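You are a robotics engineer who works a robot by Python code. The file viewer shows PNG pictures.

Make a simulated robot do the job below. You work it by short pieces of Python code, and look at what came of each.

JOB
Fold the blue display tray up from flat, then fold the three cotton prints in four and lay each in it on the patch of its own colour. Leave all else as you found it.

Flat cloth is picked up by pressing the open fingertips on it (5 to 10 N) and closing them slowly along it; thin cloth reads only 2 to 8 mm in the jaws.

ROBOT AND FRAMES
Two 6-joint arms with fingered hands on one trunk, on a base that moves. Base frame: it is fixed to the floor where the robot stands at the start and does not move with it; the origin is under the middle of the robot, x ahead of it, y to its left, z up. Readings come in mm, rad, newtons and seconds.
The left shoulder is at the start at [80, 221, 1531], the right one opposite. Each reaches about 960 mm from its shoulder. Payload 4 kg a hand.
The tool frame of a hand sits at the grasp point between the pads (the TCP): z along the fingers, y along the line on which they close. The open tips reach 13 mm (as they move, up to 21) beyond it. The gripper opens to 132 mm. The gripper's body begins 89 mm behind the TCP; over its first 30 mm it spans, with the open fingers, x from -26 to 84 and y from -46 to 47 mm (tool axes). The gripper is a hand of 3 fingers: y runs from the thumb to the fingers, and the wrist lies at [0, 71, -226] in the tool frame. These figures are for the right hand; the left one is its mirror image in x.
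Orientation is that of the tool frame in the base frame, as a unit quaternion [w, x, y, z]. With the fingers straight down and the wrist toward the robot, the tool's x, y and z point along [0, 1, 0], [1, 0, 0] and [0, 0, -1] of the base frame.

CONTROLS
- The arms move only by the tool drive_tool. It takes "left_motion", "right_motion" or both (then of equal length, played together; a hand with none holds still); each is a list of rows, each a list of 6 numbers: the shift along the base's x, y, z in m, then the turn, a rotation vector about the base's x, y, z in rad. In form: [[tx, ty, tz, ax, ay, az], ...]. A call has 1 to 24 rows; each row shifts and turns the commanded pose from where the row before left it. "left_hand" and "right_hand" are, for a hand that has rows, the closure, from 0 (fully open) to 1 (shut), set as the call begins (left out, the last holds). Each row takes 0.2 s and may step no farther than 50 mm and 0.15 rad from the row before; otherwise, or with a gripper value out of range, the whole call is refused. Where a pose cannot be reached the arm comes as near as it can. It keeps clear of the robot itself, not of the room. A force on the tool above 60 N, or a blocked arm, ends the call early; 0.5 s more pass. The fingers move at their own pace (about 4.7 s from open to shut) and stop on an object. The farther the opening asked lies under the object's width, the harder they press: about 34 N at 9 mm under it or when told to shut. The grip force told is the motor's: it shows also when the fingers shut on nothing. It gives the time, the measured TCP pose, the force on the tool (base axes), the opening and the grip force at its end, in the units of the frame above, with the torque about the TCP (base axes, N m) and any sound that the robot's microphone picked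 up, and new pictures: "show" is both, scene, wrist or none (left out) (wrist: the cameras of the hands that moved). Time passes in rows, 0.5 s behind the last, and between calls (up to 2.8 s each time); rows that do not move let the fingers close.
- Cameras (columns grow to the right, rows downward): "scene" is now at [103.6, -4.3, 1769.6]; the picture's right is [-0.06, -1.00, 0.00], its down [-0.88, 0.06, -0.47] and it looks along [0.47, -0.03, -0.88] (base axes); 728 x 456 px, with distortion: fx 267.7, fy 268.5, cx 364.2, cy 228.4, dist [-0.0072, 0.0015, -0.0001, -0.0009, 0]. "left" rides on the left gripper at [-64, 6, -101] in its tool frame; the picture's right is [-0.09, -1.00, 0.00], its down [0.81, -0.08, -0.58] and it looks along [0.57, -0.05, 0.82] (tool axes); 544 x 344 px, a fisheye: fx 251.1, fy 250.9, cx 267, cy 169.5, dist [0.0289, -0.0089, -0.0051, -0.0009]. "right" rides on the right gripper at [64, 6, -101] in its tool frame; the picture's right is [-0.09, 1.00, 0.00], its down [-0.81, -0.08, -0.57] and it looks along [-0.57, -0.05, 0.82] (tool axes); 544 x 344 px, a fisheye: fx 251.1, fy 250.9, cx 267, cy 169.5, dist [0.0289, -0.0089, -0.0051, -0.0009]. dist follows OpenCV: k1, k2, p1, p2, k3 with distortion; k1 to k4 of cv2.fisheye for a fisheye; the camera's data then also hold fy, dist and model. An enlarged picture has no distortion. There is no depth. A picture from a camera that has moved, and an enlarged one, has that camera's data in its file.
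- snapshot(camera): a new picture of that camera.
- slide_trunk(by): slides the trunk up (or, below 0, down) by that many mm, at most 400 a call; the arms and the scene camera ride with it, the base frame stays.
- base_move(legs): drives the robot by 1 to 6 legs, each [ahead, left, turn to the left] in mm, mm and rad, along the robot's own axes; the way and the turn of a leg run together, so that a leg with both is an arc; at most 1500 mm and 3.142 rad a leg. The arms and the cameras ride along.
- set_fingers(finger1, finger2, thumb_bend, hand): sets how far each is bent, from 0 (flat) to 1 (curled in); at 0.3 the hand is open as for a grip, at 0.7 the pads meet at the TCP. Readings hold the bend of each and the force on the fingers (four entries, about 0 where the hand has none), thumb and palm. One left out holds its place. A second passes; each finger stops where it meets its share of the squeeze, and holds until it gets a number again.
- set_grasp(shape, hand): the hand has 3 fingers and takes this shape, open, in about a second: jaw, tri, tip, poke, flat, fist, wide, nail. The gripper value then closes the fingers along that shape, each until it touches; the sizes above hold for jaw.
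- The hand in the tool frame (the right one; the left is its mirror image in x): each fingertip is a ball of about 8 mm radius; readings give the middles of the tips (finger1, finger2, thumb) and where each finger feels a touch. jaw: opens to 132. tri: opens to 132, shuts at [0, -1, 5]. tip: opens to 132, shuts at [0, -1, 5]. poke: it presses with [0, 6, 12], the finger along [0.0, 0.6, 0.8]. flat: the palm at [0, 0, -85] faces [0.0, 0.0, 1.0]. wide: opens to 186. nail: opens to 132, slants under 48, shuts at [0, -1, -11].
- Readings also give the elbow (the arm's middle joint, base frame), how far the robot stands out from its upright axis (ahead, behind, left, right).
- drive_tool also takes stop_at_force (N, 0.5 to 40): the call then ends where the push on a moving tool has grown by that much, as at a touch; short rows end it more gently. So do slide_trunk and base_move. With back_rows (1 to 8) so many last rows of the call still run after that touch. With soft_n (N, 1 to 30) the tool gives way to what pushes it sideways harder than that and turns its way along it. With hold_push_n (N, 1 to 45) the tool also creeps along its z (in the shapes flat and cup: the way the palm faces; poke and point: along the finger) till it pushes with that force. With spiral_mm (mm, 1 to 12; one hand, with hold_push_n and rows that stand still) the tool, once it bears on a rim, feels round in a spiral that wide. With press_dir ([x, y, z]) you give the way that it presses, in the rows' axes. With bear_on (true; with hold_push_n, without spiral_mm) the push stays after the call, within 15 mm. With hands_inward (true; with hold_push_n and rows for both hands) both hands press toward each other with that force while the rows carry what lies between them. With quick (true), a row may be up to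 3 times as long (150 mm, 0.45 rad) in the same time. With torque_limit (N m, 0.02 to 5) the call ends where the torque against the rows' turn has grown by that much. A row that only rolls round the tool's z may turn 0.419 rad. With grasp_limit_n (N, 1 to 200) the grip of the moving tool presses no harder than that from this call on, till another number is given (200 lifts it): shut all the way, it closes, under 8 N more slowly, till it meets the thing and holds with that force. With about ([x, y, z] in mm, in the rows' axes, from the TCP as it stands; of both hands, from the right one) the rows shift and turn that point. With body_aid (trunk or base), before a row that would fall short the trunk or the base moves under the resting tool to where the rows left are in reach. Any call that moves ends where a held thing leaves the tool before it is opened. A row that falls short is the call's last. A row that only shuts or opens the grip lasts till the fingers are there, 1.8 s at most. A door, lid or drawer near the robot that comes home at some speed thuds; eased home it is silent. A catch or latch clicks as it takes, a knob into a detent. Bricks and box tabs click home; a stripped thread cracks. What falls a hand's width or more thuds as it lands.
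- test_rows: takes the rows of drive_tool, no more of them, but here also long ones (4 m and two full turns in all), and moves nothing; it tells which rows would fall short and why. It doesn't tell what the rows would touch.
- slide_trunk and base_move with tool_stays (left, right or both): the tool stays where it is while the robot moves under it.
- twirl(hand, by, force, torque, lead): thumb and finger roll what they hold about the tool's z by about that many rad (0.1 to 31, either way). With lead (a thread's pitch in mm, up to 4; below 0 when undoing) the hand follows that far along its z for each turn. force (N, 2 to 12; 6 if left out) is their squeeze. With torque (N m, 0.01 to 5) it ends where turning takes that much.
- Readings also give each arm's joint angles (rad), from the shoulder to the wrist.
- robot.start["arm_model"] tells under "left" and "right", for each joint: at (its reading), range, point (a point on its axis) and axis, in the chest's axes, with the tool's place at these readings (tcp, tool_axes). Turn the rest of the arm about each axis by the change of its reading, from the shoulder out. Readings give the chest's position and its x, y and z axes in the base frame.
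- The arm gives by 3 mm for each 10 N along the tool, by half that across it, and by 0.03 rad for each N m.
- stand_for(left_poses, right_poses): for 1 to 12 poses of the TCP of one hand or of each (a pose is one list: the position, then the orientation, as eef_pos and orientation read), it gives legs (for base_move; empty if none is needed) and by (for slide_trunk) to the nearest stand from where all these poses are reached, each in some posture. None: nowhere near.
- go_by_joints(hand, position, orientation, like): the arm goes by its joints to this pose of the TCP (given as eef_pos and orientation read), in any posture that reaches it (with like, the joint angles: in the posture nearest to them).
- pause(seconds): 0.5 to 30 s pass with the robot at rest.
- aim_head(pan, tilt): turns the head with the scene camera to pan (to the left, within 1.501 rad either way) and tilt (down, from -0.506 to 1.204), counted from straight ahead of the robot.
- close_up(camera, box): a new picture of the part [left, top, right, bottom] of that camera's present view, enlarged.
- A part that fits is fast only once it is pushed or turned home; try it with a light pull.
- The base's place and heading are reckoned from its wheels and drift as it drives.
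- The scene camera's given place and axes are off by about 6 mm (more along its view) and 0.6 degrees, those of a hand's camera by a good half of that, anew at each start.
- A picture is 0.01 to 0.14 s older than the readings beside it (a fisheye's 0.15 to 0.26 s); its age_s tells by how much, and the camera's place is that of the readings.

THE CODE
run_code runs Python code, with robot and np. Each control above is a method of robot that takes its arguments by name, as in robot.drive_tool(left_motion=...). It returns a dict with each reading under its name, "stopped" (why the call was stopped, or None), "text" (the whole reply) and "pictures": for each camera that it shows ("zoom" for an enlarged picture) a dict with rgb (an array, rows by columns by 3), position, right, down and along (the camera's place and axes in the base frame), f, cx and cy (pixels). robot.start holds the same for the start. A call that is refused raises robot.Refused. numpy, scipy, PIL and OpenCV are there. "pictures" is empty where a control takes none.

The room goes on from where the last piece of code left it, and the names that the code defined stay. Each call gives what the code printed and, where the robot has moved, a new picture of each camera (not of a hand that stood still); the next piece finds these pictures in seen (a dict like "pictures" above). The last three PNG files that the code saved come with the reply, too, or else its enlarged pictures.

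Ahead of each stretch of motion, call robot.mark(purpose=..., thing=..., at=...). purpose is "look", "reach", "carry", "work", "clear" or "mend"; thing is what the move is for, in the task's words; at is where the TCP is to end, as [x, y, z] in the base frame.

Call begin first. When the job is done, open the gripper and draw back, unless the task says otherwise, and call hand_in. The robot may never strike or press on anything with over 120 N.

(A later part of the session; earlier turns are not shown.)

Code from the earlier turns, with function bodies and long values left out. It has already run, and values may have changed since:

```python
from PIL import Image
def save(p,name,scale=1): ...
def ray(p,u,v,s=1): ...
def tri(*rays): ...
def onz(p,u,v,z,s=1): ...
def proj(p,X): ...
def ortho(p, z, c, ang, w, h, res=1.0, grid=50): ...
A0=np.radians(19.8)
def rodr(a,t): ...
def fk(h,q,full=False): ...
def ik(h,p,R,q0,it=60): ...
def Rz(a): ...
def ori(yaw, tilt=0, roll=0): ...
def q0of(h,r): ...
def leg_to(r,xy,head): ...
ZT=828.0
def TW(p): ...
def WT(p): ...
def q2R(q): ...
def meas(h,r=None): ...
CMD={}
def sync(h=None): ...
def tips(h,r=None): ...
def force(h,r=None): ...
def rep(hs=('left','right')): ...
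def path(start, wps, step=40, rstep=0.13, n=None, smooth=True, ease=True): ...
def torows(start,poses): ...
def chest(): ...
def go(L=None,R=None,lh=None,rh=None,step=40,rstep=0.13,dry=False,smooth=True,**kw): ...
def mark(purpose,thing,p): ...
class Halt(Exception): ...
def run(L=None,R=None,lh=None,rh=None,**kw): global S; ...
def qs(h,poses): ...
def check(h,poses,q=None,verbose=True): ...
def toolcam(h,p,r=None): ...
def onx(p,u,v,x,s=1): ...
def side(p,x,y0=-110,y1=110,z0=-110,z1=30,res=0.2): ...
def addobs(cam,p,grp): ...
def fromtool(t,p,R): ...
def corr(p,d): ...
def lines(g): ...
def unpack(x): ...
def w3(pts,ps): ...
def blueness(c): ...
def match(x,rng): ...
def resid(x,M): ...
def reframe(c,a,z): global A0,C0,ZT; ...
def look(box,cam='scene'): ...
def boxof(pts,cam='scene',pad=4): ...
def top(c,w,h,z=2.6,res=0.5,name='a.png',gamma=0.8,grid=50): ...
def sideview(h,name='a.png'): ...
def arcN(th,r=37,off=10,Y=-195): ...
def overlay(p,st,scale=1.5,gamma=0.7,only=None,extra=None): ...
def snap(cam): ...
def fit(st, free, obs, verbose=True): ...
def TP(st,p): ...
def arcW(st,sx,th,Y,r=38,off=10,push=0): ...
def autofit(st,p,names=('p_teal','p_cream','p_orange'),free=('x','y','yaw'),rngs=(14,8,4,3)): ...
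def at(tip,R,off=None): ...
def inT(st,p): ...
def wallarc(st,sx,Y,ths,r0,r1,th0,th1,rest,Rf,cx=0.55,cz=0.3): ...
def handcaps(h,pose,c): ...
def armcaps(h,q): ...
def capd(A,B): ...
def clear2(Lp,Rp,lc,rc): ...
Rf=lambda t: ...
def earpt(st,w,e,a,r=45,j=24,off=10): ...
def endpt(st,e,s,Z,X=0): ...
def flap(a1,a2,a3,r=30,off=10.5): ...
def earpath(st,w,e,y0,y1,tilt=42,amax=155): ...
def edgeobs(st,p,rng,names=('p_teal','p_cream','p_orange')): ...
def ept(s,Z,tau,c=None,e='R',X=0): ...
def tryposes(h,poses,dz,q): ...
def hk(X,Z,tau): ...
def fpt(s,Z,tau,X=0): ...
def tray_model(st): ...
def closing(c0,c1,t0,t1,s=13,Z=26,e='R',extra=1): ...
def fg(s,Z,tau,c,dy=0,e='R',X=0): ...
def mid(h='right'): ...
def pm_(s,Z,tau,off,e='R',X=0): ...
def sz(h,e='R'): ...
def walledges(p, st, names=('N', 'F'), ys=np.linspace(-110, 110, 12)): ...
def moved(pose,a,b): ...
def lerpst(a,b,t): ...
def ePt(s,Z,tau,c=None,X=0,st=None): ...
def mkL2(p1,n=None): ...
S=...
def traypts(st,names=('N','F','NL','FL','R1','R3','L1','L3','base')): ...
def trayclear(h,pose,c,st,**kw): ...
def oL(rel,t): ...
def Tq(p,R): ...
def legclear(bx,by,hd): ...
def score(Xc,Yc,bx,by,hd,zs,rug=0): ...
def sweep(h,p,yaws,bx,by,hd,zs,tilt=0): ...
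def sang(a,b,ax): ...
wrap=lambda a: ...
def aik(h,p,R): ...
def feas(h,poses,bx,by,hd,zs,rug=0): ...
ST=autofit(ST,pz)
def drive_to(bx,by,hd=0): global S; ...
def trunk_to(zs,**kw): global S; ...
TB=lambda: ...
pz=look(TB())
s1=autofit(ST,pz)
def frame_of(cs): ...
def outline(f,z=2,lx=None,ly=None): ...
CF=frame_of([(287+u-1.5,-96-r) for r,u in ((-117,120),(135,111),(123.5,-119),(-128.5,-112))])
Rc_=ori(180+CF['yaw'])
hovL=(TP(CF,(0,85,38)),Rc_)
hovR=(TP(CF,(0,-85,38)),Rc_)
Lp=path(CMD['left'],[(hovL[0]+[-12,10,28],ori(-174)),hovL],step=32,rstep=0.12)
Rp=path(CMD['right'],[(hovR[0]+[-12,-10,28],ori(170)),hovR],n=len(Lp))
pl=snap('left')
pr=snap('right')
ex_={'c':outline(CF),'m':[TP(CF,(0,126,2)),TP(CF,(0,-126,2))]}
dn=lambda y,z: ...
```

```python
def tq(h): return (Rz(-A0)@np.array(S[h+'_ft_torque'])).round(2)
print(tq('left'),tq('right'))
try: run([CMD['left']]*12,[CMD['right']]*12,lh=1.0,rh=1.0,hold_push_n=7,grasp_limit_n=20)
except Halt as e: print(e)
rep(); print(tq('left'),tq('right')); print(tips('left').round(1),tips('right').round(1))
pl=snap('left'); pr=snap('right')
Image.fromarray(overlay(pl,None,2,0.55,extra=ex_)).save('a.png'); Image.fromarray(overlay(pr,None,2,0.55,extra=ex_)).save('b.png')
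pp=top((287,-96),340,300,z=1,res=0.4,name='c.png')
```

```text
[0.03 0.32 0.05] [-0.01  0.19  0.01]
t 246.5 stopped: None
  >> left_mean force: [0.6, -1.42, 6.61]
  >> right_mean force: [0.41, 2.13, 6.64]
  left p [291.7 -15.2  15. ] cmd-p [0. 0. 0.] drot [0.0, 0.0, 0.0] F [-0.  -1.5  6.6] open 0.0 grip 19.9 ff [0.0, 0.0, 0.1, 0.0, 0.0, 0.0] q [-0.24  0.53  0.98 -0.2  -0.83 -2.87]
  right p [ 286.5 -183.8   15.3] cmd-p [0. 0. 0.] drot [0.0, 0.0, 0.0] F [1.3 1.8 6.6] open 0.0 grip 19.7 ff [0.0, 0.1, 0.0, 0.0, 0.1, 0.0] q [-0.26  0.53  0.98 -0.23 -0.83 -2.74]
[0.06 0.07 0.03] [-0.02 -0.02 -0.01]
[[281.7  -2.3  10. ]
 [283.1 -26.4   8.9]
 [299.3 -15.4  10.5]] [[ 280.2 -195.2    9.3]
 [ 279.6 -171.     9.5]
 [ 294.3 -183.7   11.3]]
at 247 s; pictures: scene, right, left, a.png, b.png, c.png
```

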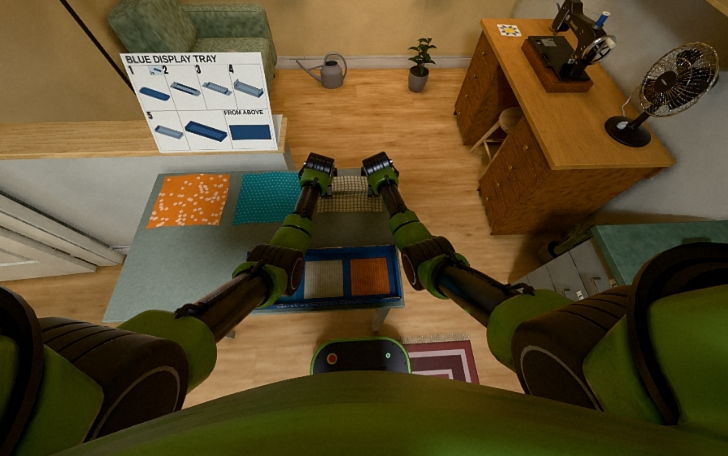

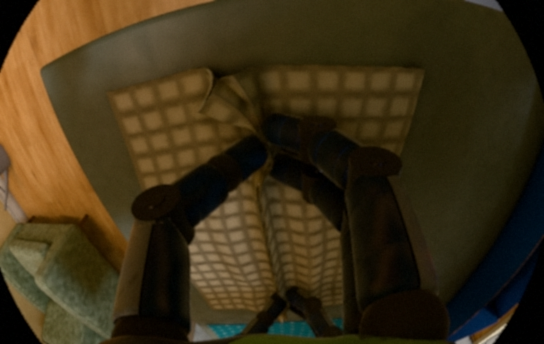

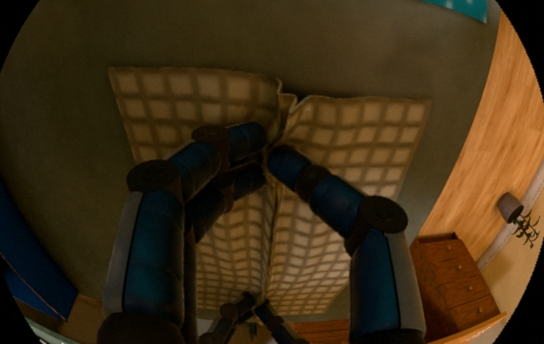

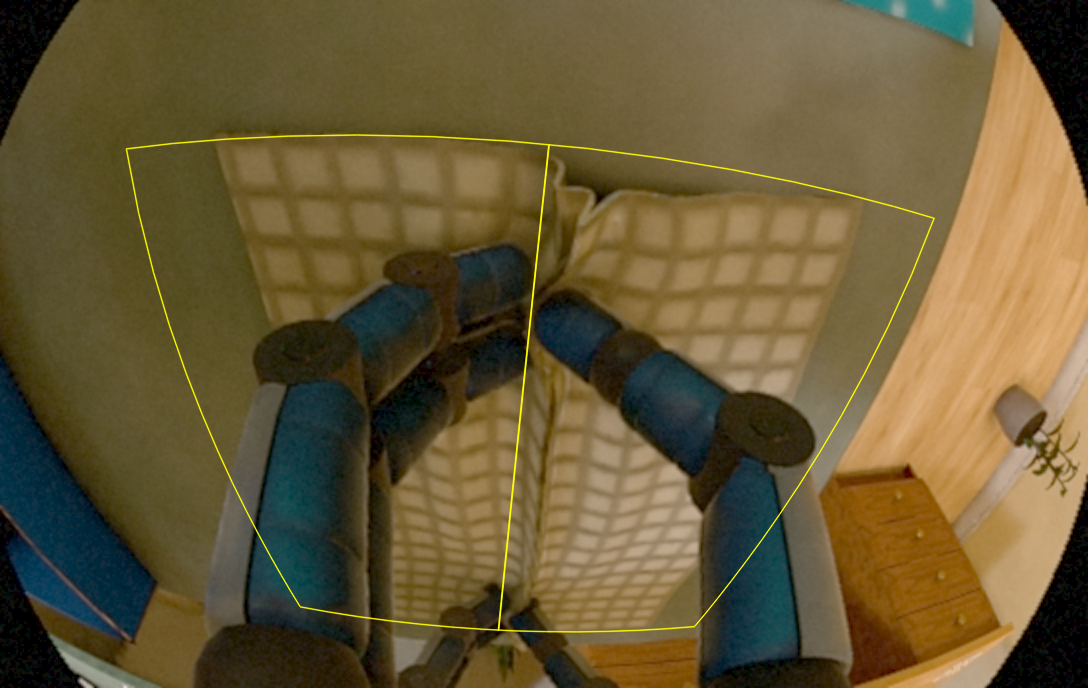

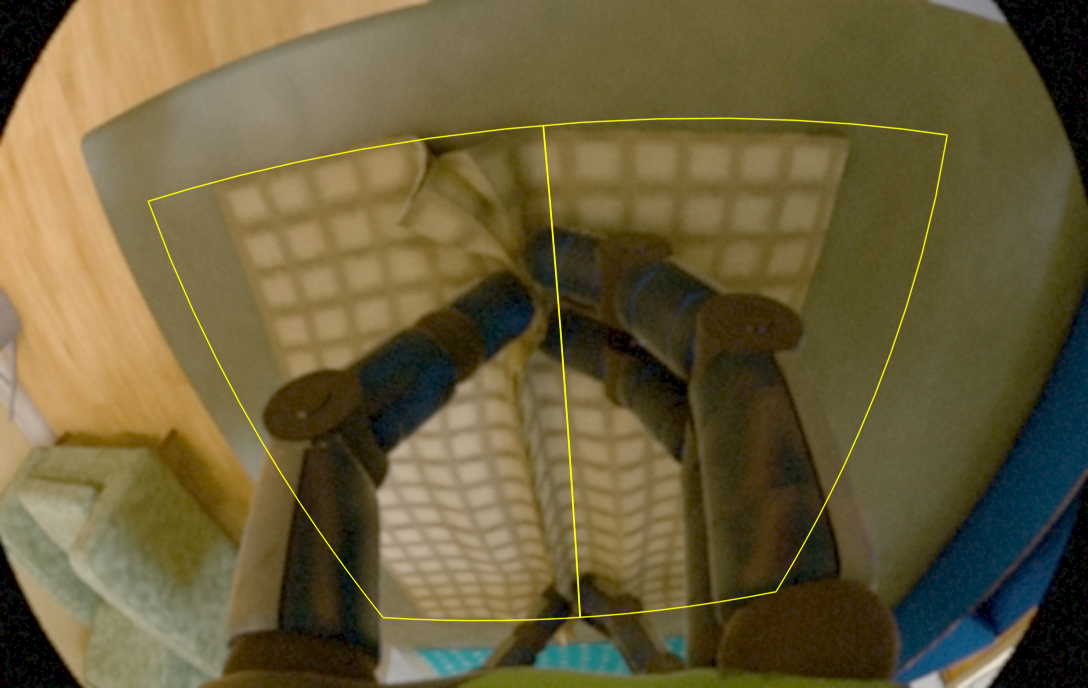

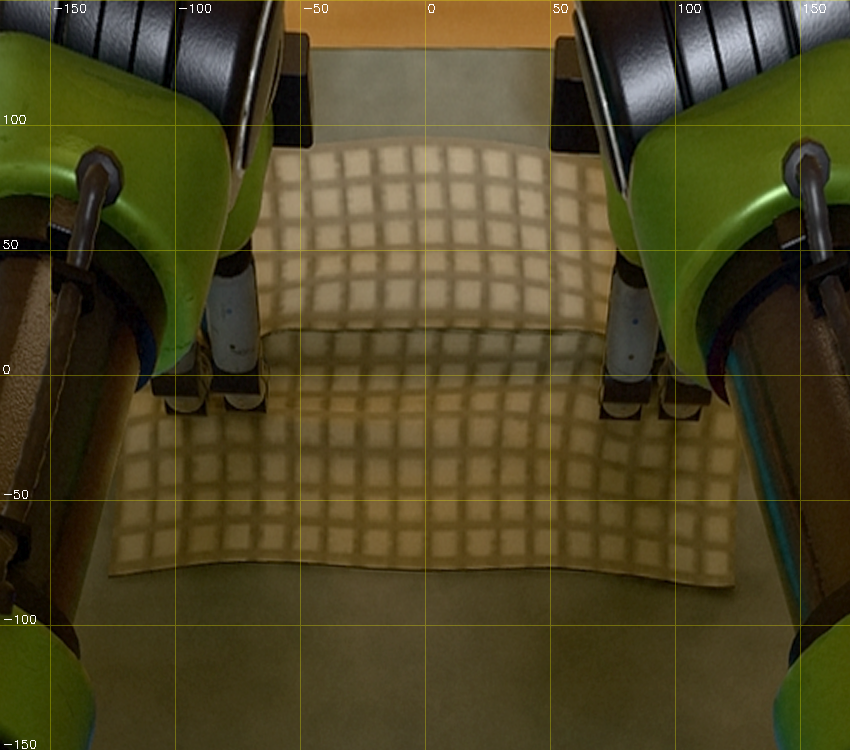

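```python
p0L,p0R=CMD['left'][0].copy(),CMD['right'][0].copy()
up=lambda p,z,dx=0:(np.r_[p[:2],z]+Rz(np.radians(CF['yaw']))@[dx,0,0],Rc_)
zs_=(19,26,36,50,66,82,98,112,122,127)
print(check('left',[up(p0L,z) for z in zs_]))
try: run([up(p0L,z) for z in zs_],[up(p0R,z) for z in zs_])
except Halt as e: print(e)
rep()
pl=snap('left'); pr=snap('right')
Image.fromarray(overlay(pl,None,2,0.55)).save('a.png'); Image.fromarray(overlay(pr,None,2,0.55)).save('b.png')
pz=look(boxof([(x,y,z) for x in (150,330) for y in (-250,50) for z in (0,130)])); Image.fromarray(overlay(pz,None,1.5,0.6)).save('c.png')
```

```text
left n 10 err [0.03 0.  ] margin [1.63 1.62 0.93 2.67 0.86 0.07] min|q5| 0.84 end [-0.24  0.55  1.28 -0.16 -1.15 -2.93]
True
t 249.1 stopped: None
  left p [291.  -15.3 121.8] cmd-p [0.7 0.2 5.2] drot [0.002, -0.003, -0.006] F [ 0.6 -2.9 -0.6] open 0.0 grip 19.9 ff [0.1, 0.1, 0.0, 0.1, 0.1, 0.0] q [-0.24  0.53  1.31 -0.16 -1.15 -2.92]
  right p [ 284.2 -184.6  122.2] cmd-p [2.3 0.8 4.8] drot [-0.001, -0.003, 0.003] F [ 0.4  3.3 -0.2] open 0.0 grip 20.0 ff [0.1, 0.1, 0.0, 0.0, 0.0, 0.0] q [-0.25  0.51  1.32 -0.19 -1.16 -2.83]
at 250 s; pictures: scene, right, left, a.png, b.png, c.png
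```

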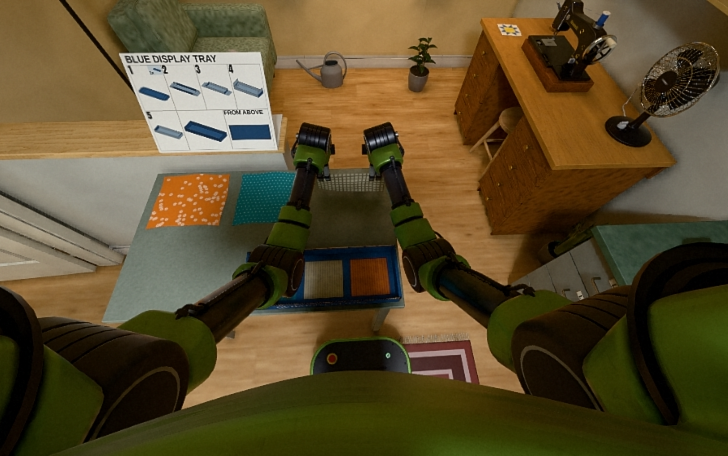

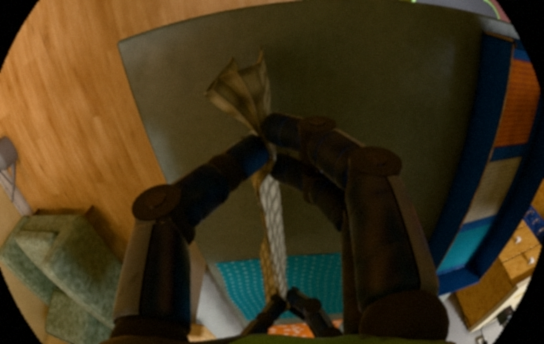

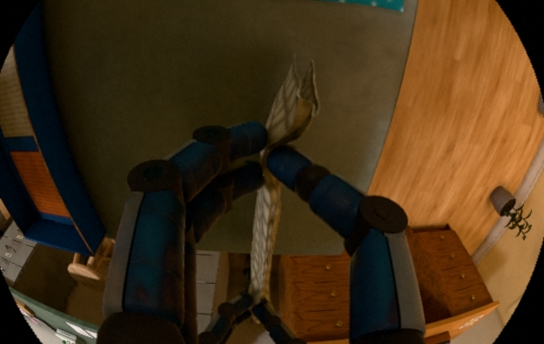

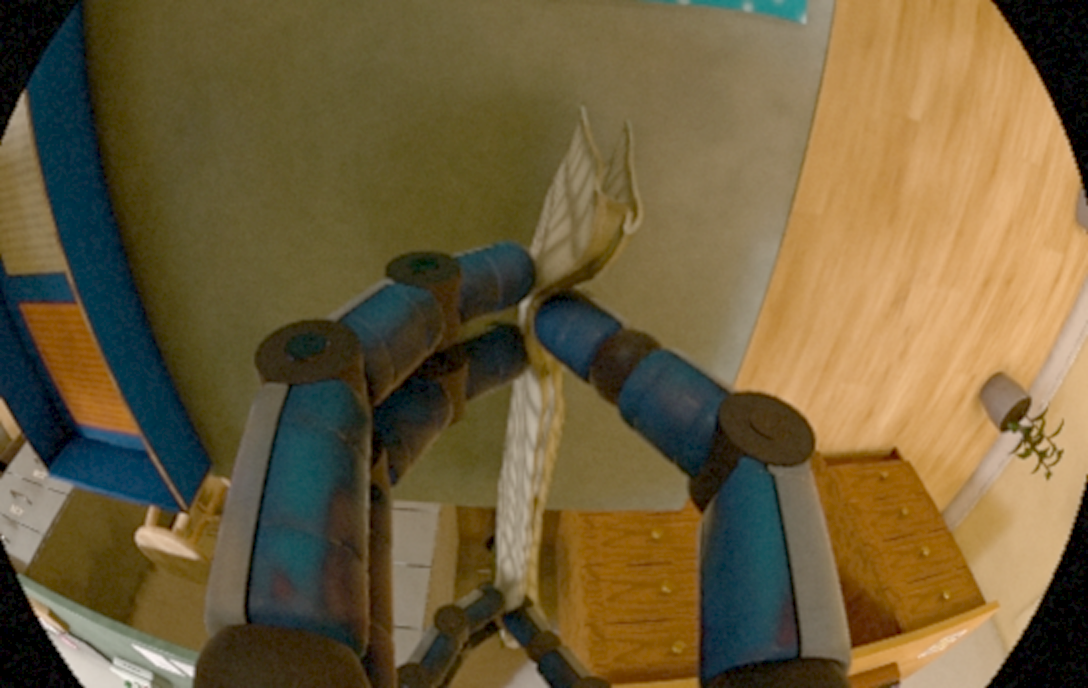

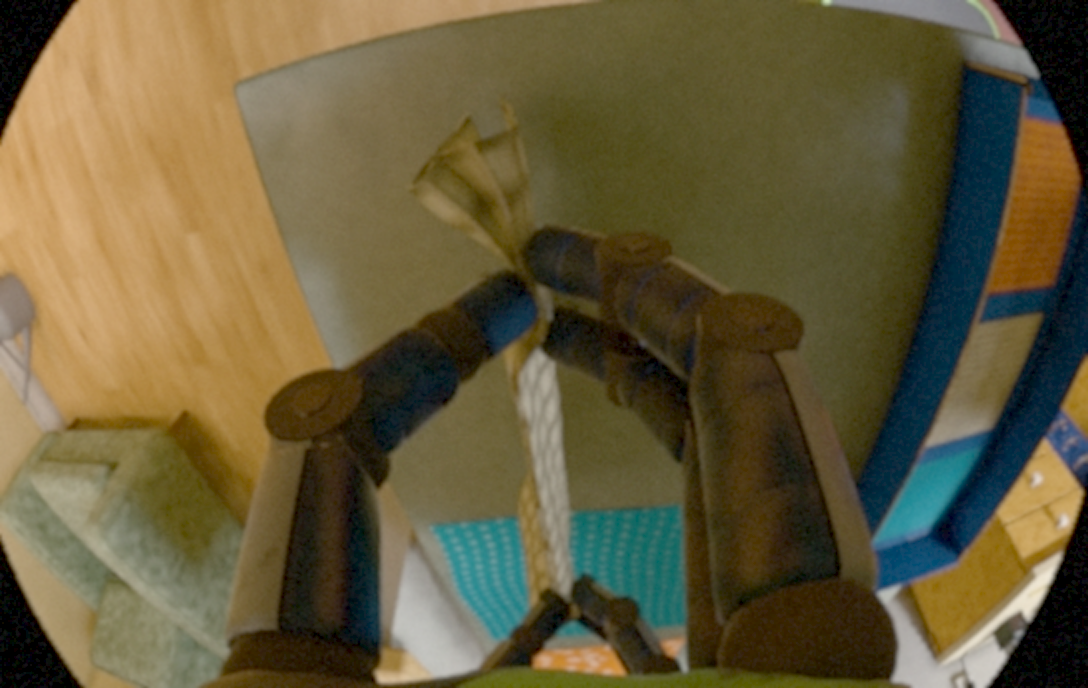

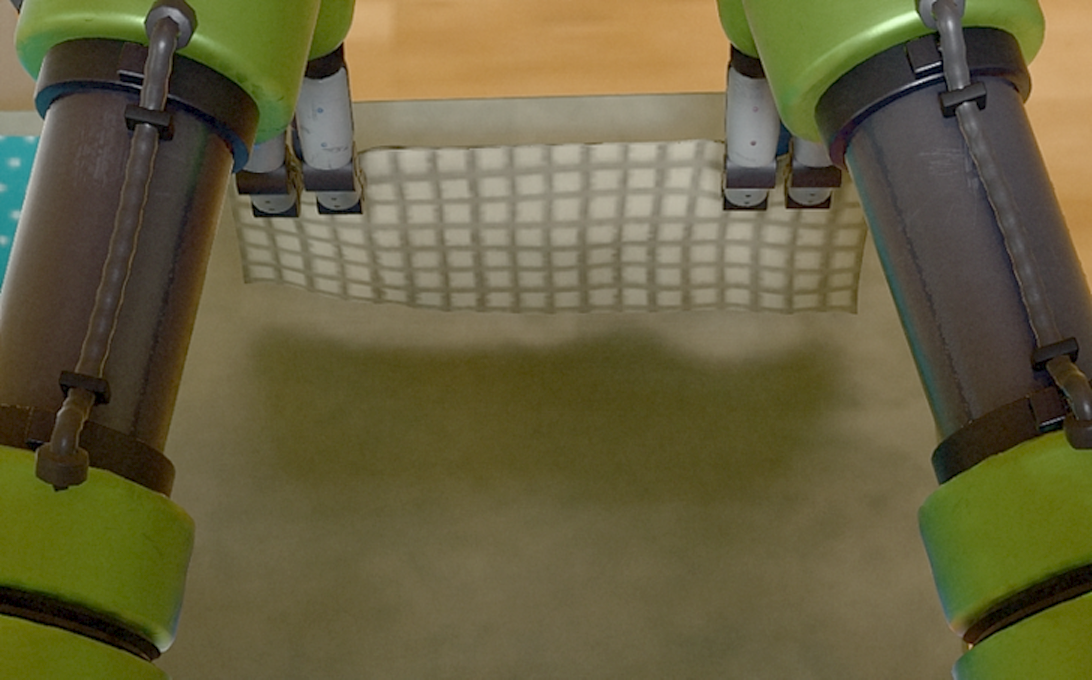

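```python
def onX(p,u,v,X,s):
    o,d=ray(p,u,v,s); o=WT(o); d=Rz(-A0)@d; return o+d*(X-o[0])/d[0]
print(onX(pz,550,143,289,1.5).round(0),onX(pz,550,312,287,1.5).round(0))
def laypath(p0,yaw,dirv,L=100,z0=122,zend=19,tilt=-36,dy=(0,0,0)):
    K=[(4,z0-4,0.05),(14,L+6,0.15),(32,L-6,0.3),(52,L-24,0.5),(70,L-43,0.7),(85,L-62,0.87),(96,zend+7,0.97),(101,zend,1)]
    return [(np.r_[p0[:2],z]+np.array(dirv)*d*L/100+np.array(dy)*min(1,k*3),ori(yaw,tilt*k)) for d,z,k in K]
tow=Rz(np.radians(CF['yaw']))@[-1,0,0]
Lp=path(CMD['left'],laypath(p0L,180+CF['yaw']+3,tow,dy=(0,-1.5,0)),step=13,rstep=0.08); Rp=path(CMD['right'],laypath(p0R,180+CF['yaw']-1,tow,dy=(0,1.5,0)),n=len(Lp))
ok=check('left',Lp) and check('right',Rp); print(ok,clear2(Lp,Rp,1,1),min(trayclear('left',a,1,ST) for a in Lp))
print(robot.test_rows(left_motion=torows(CMD['left'],Lp),right_motion=torows(CMD['right'],Rp))['text'])
if ok:
    try: run(Lp,Rp)
    except Halt as e: print(e)
    rep(); print(tips('left').round(1),tips('right').round(1))
    pl=snap('left'); pr=snap('right')
    Image.fromarray(overlay(pl,None,2,0.55)).save('a.png'); Image.fromarray(overlay(pr,None,2,0.55)).save('b.png')
    pp=top((240,-96),340,240,z=3,res=0.3,name='c.png')
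```

```text
[ 289. -103.  125.] [ 287. -101.   22.]
left n 13 err [0.04 0.  ] margin [1.48 1.1  0.97 1.71 0.87 0.11] min|q5| 0.43 end [-0.38 -0.05  1.55 -1.15 -0.43 -1.94]
right n 13 err [0.05 0.  ] margin [1.42 1.11 0.99 1.63 0.88 0.19] min|q5| 0.51 end [-0.45 -0.04  1.52 -1.23 -0.51 -1.81]
True (6.5, 'wrist/wrist') (51.8, 'body/F')
every row is in reach
left fingertips at the last pose, as now bent (base frame): [[874.0, 60.0, 824.0], [884.0, 39.0, 824.0], [890.0, 54.0, 835.0]]
right fingertips at the last pose, as now bent (base frame): [[938.0, -120.0, 826.0], [931.0, -97.0, 825.0], [944.0, -105.0, 835.0]]
t 253.3 stopped: None
  left p [190.2 -12.7  16.3] cmd-p [0.6 0.1 2.7] drot [0.006, -0.005, -0.001] F [-0.2 -3.4  4.5] open 0.0 grip 20.0 ff [1.0, 1.1, 0.0, 0.0, 0.1, 0.0] q [-0.38 -0.06  1.54 -1.17 -0.43 -1.92]
  right p [ 183.3 -178.6   15.8] cmd-p [2.3 0.3 3.2] drot [0.001, -0.006, -0.008] F [2.8 1.6 4.2] open 0.0 grip 20.1 ff [1.6, 2.2, 0.0, 0.0, 0.1, 0.0] q [-0.45 -0.04  1.51 -1.24 -0.5  -1.8 ]
[[186.4  -0.5   6.4]
 [186.5 -24.9   8.1]
 [199.  -12.5  17.1]] [[ 180.6 -190.9    8.3]
 [ 181.9 -166.8    8.3]
 [ 190.9 -179.4   16.5]]
at 255 s; pictures: scene, right, left, a.png, b.png, c.png
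```

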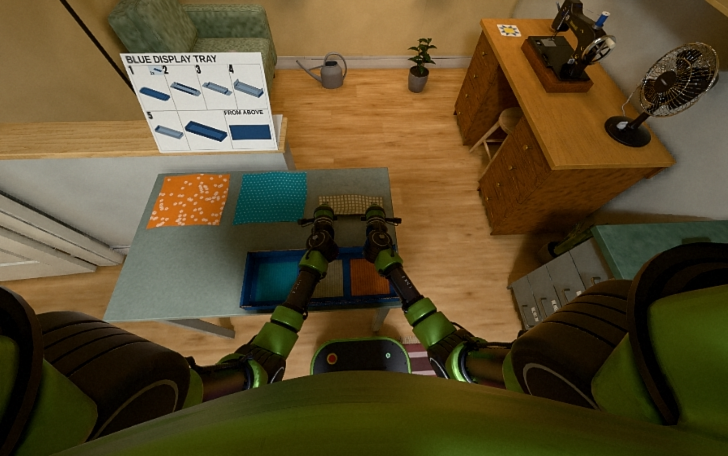

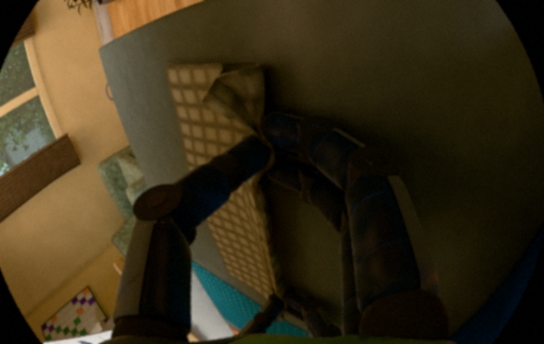

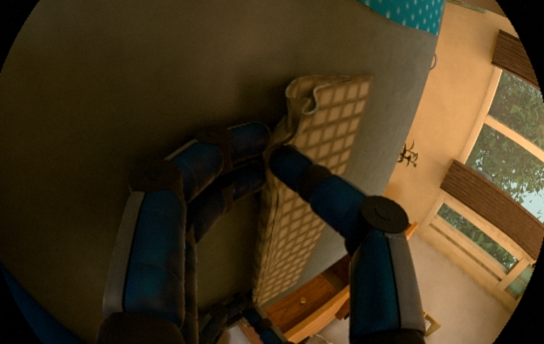

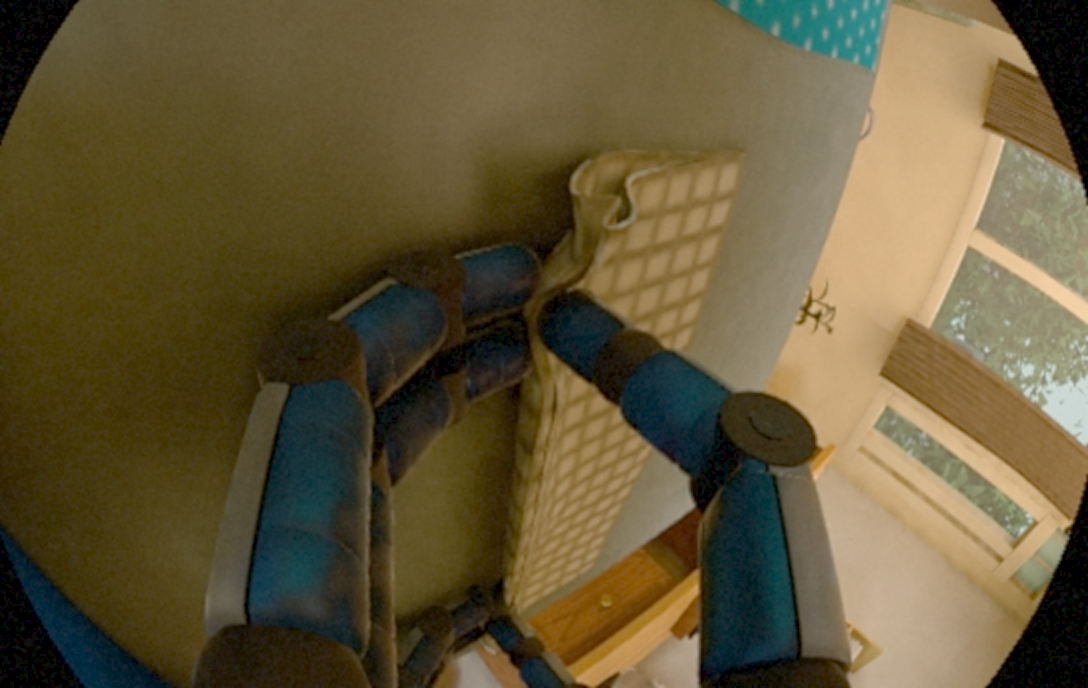

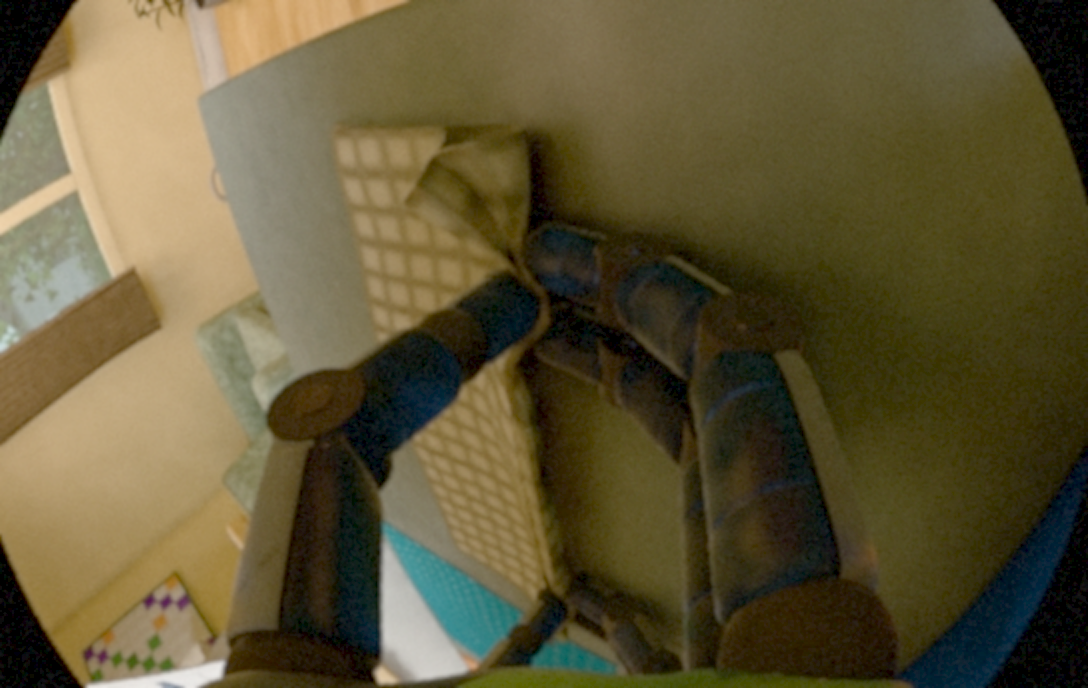

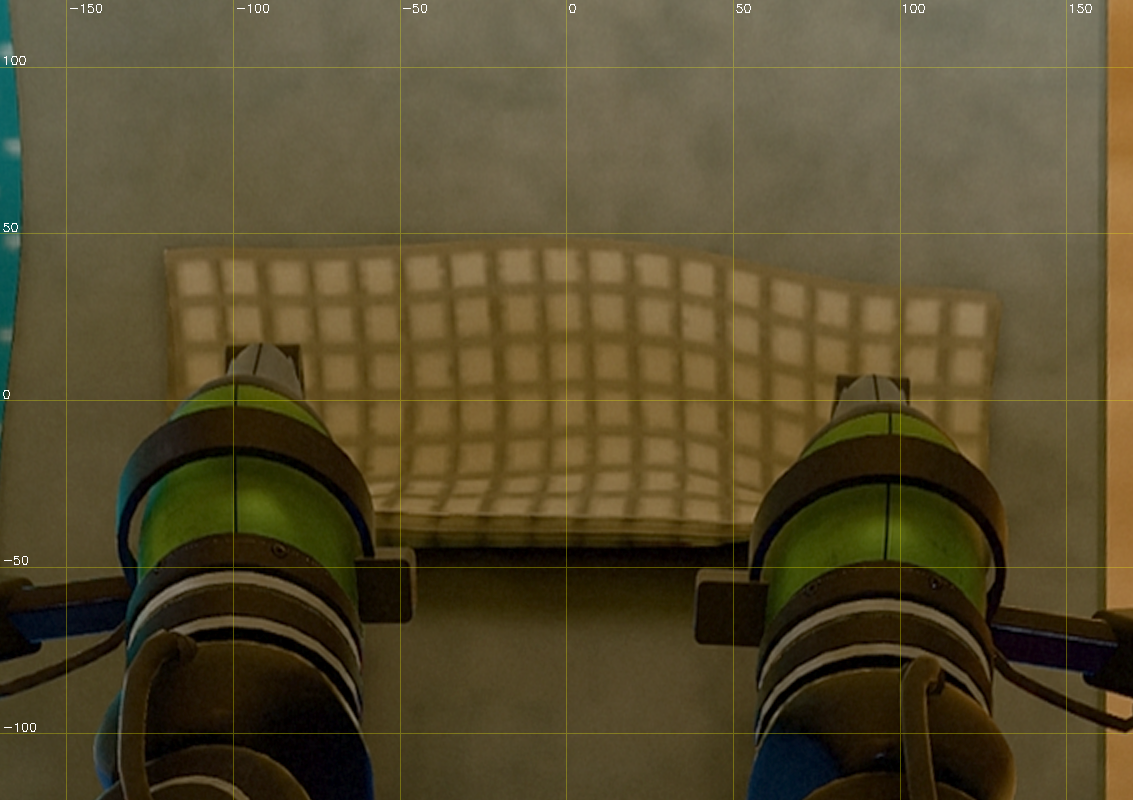

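```python
def release_path(t0,yaw,dirv,zb=0,sgn=-1,digit=-1):
    # t0: present place of the upper digit's tip; digit -1: thumb is the upper one
    K=[(0,20,31,.93),(2,20,24,.87),(9,19.5,16,.85),(18,19,11,.85),(28,19,11,.85),(39,20,11,.85),(48,29,11,.85),(53,52,9,.85)]
    return [at(np.r_[t0[:2],z+zb]+np.array(dirv)*d,ori(yaw,sgn*t),np.array([0,digit*(74.5-66*c),4.4])) for d,z,t,c in K]
Lp=release_path(tips('left')[2],180+CF['yaw']+3,tow); Rp=release_path(tips('right')[2],180+CF['yaw']-1,tow)
print(check('left',Lp),check('right',Rp),clear2(Lp,Rp,.85,.85),min(trayclear('left',a,.85,ST) for a in Lp))
mark('clear','cream cotton print',Rp[-1][0])
try: run(Lp,Rp,lh=0.85,rh=0.85)
except Halt as e: print(e)
rep()
pl=snap('left'); pr=snap('right')
Image.fromarray(overlay(pl,None,2,0.55)).save('a.png'); Image.fromarray(overlay(pr,None,2,0.55)).save('b.png')
pp=top((240,-96),340,240,z=3,res=0.3,name='c.png')
```

```text
left n 8 err [0.01 0.  ] margin [1.49 1.12 0.77 1.96 1.   0.29] min|q5| 0.49 end [-0.36 -0.01  1.8  -0.35 -1.01 -2.71]
right n 8 err [0.01 0.  ] margin [1.43 1.12 0.78 1.87 0.99 0.41] min|q5| 0.55 end [-0.41 -0.01  1.79 -0.39 -1.02 -2.59]
True True (7.9, 'wrist/wrist') (23.2, 'f0/F')
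t 257.6 stopped: None
  left p [126.2  -9.6  49.1] cmd-p [ 1.  -0.9  4.4] drot [-0.003, -0.002, -0.005] F [-0.4  0.  -0.3] open 20.4 grip 0.0 ff [0.1, 0.0, 0.0, 0.1, 0.1, 0.0] q [-0.36 -0.02  1.8  -0.36 -1.   -2.7 ]
  right p [ 118.2 -176.9   48. ] cmd-p [0.9 0.7 5.5] drot [-0.001, -0.004, -0.006] F [0.1 0.6 0.1] open 20.4 grip 0.1 ff [0.0, 0.0, 0.0, 0.0, 0.0, 0.0] q [-0.41 -0.02  1.79 -0.39 -1.   -2.59]
at 258 s; pictures: scene, right, left, a.png, b.png, c.png
```

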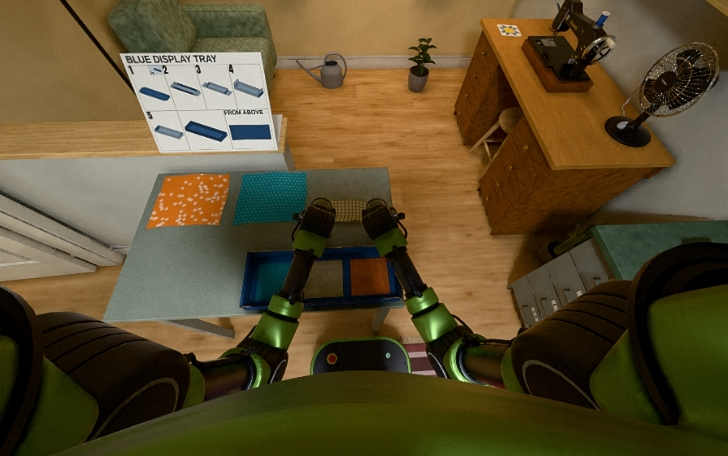

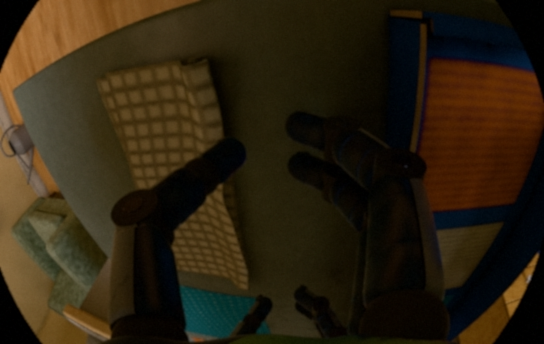

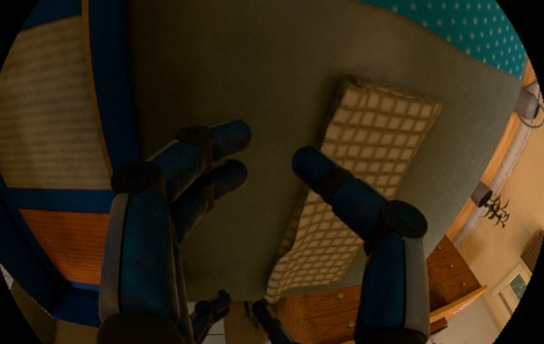

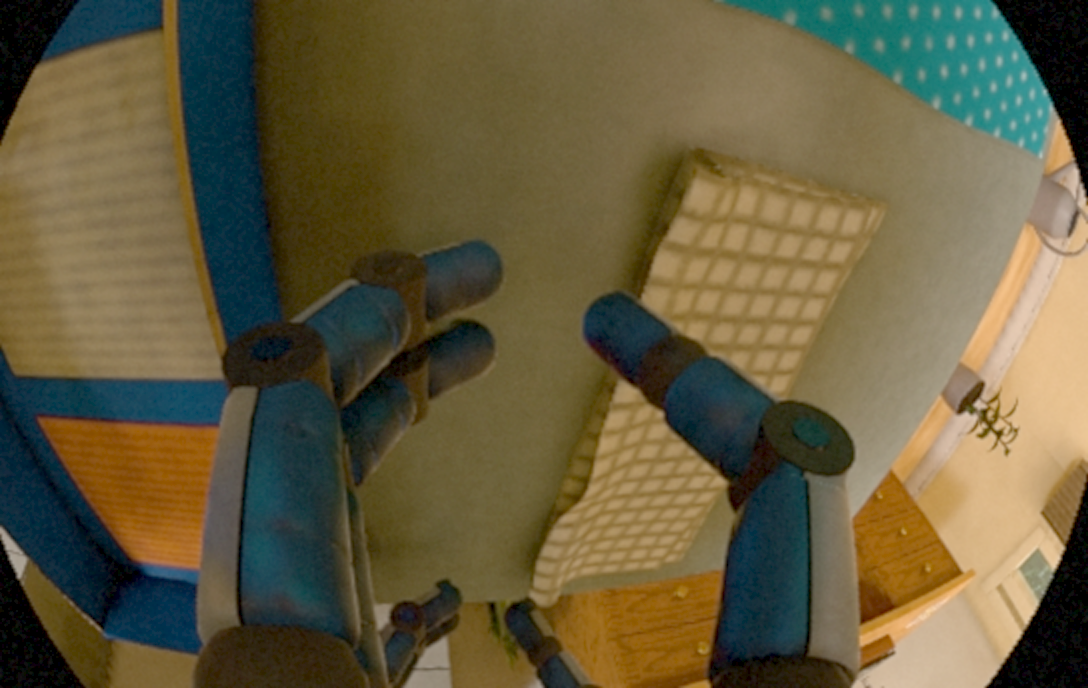

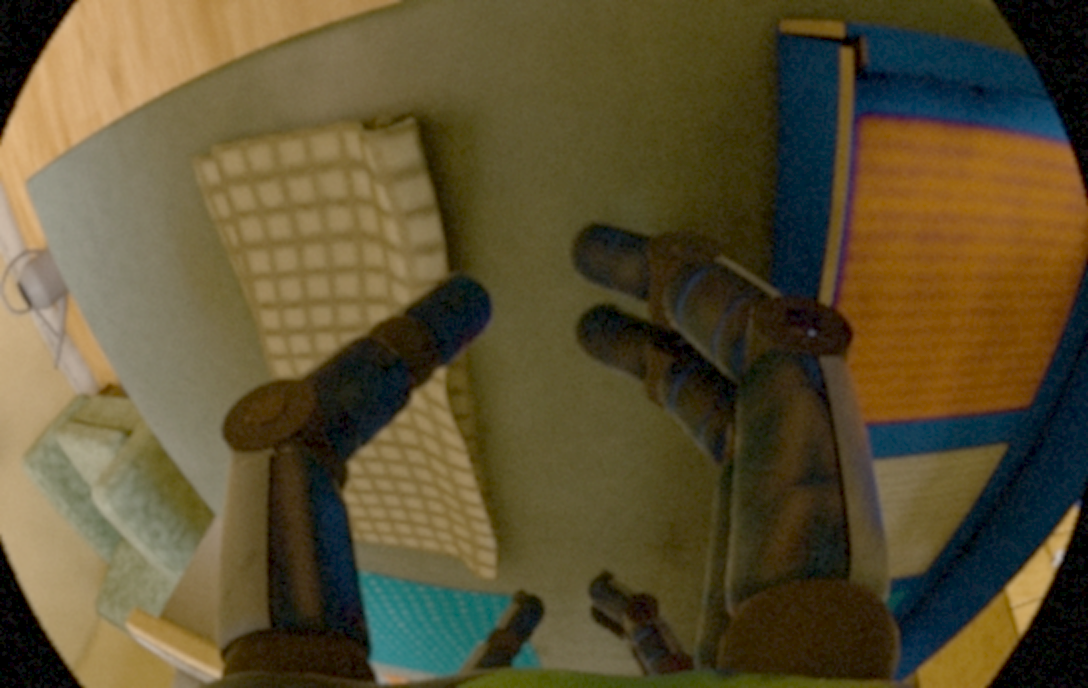

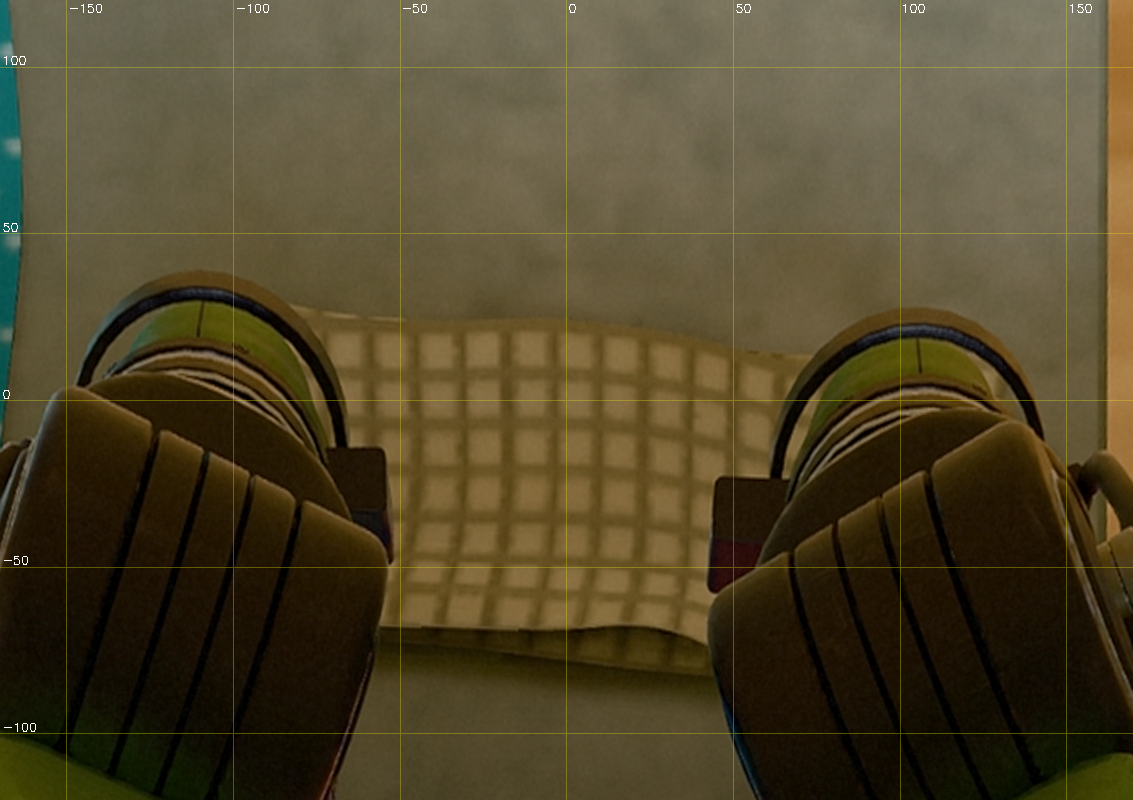

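```python
hov=(np.array([190.,-99,85]),ori(90+CF['yaw']))
Rp=path(CMD['right'],[(np.array([135.,-165,80]),ori(160,-3)),hov],step=30,rstep=0.14)
Lp=path(CMD['left'],[(np.array([130.,60,90]),ori(-172,-3)),(np.array([140.,150,120]),ori(-155))],n=len(Rp)-3)
print(check('left',Lp),check('right',Rp),clear2(Lp,Rp,.7,.7))
mark('reach','cream cotton print',(200,-99,16))
run(Lp,Rp,lh=0.6,rh=0.6); rep()
pl=snap('left'); pr=snap('right')
Image.fromarray(overlay(pr,None,2.4,0.5)).save('b.png')
pa=look([190,190,380,320],'left'); Image.fromarray(overlay(pa,None,2,0.5)).save('a.png')
pp=top((210,-96),340,200,z=4,res=0.3,name='c.png')
```

```text
left n 10 err [0. 0.] margin [1.53 1.15 0.65 2.53 0.63 0.19] min|q5| 1.03 end [-0.    0.12  1.9  -0.3  -1.38 -2.74]
right n 13 err [0.01 0.  ] margin [1.36 1.17 0.78 2.15 0.05 0.46] min|q5| 1.08 end [-0.51  0.65  0.98 -0.61 -1.95 -1.17]
True True (12.0, 'wrist/wrist')
t 261.5 stopped: None
  left p [139.7 151.3 115. ] cmd-p [ 0.3 -1.3  5. ] drot [0.001, 0.001, -0.002] F [ 0.6 -0.6  0.2] open 52.3 grip 0.0 ff [0.0, 0.1, 0.1, 0.1, 0.0, 0.0] q [-0.    0.1   1.91 -0.3  -1.36 -2.74]
  right p [ 189.2 -100.6   79.8] cmd-p [0.8 1.6 5.2] drot [-0.002, 0.0, -0.002] F [ 0.2 -0.6 -0.2] open 53.0 grip 0.0 ff [0.1, 0.0, 0.0, 0.1, 0.1, 0.0] q [-0.51  0.62  1.02 -0.62 -1.96 -1.17]
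at 262 s; pictures: scene, right, left, b.png, a.png, c.png
```

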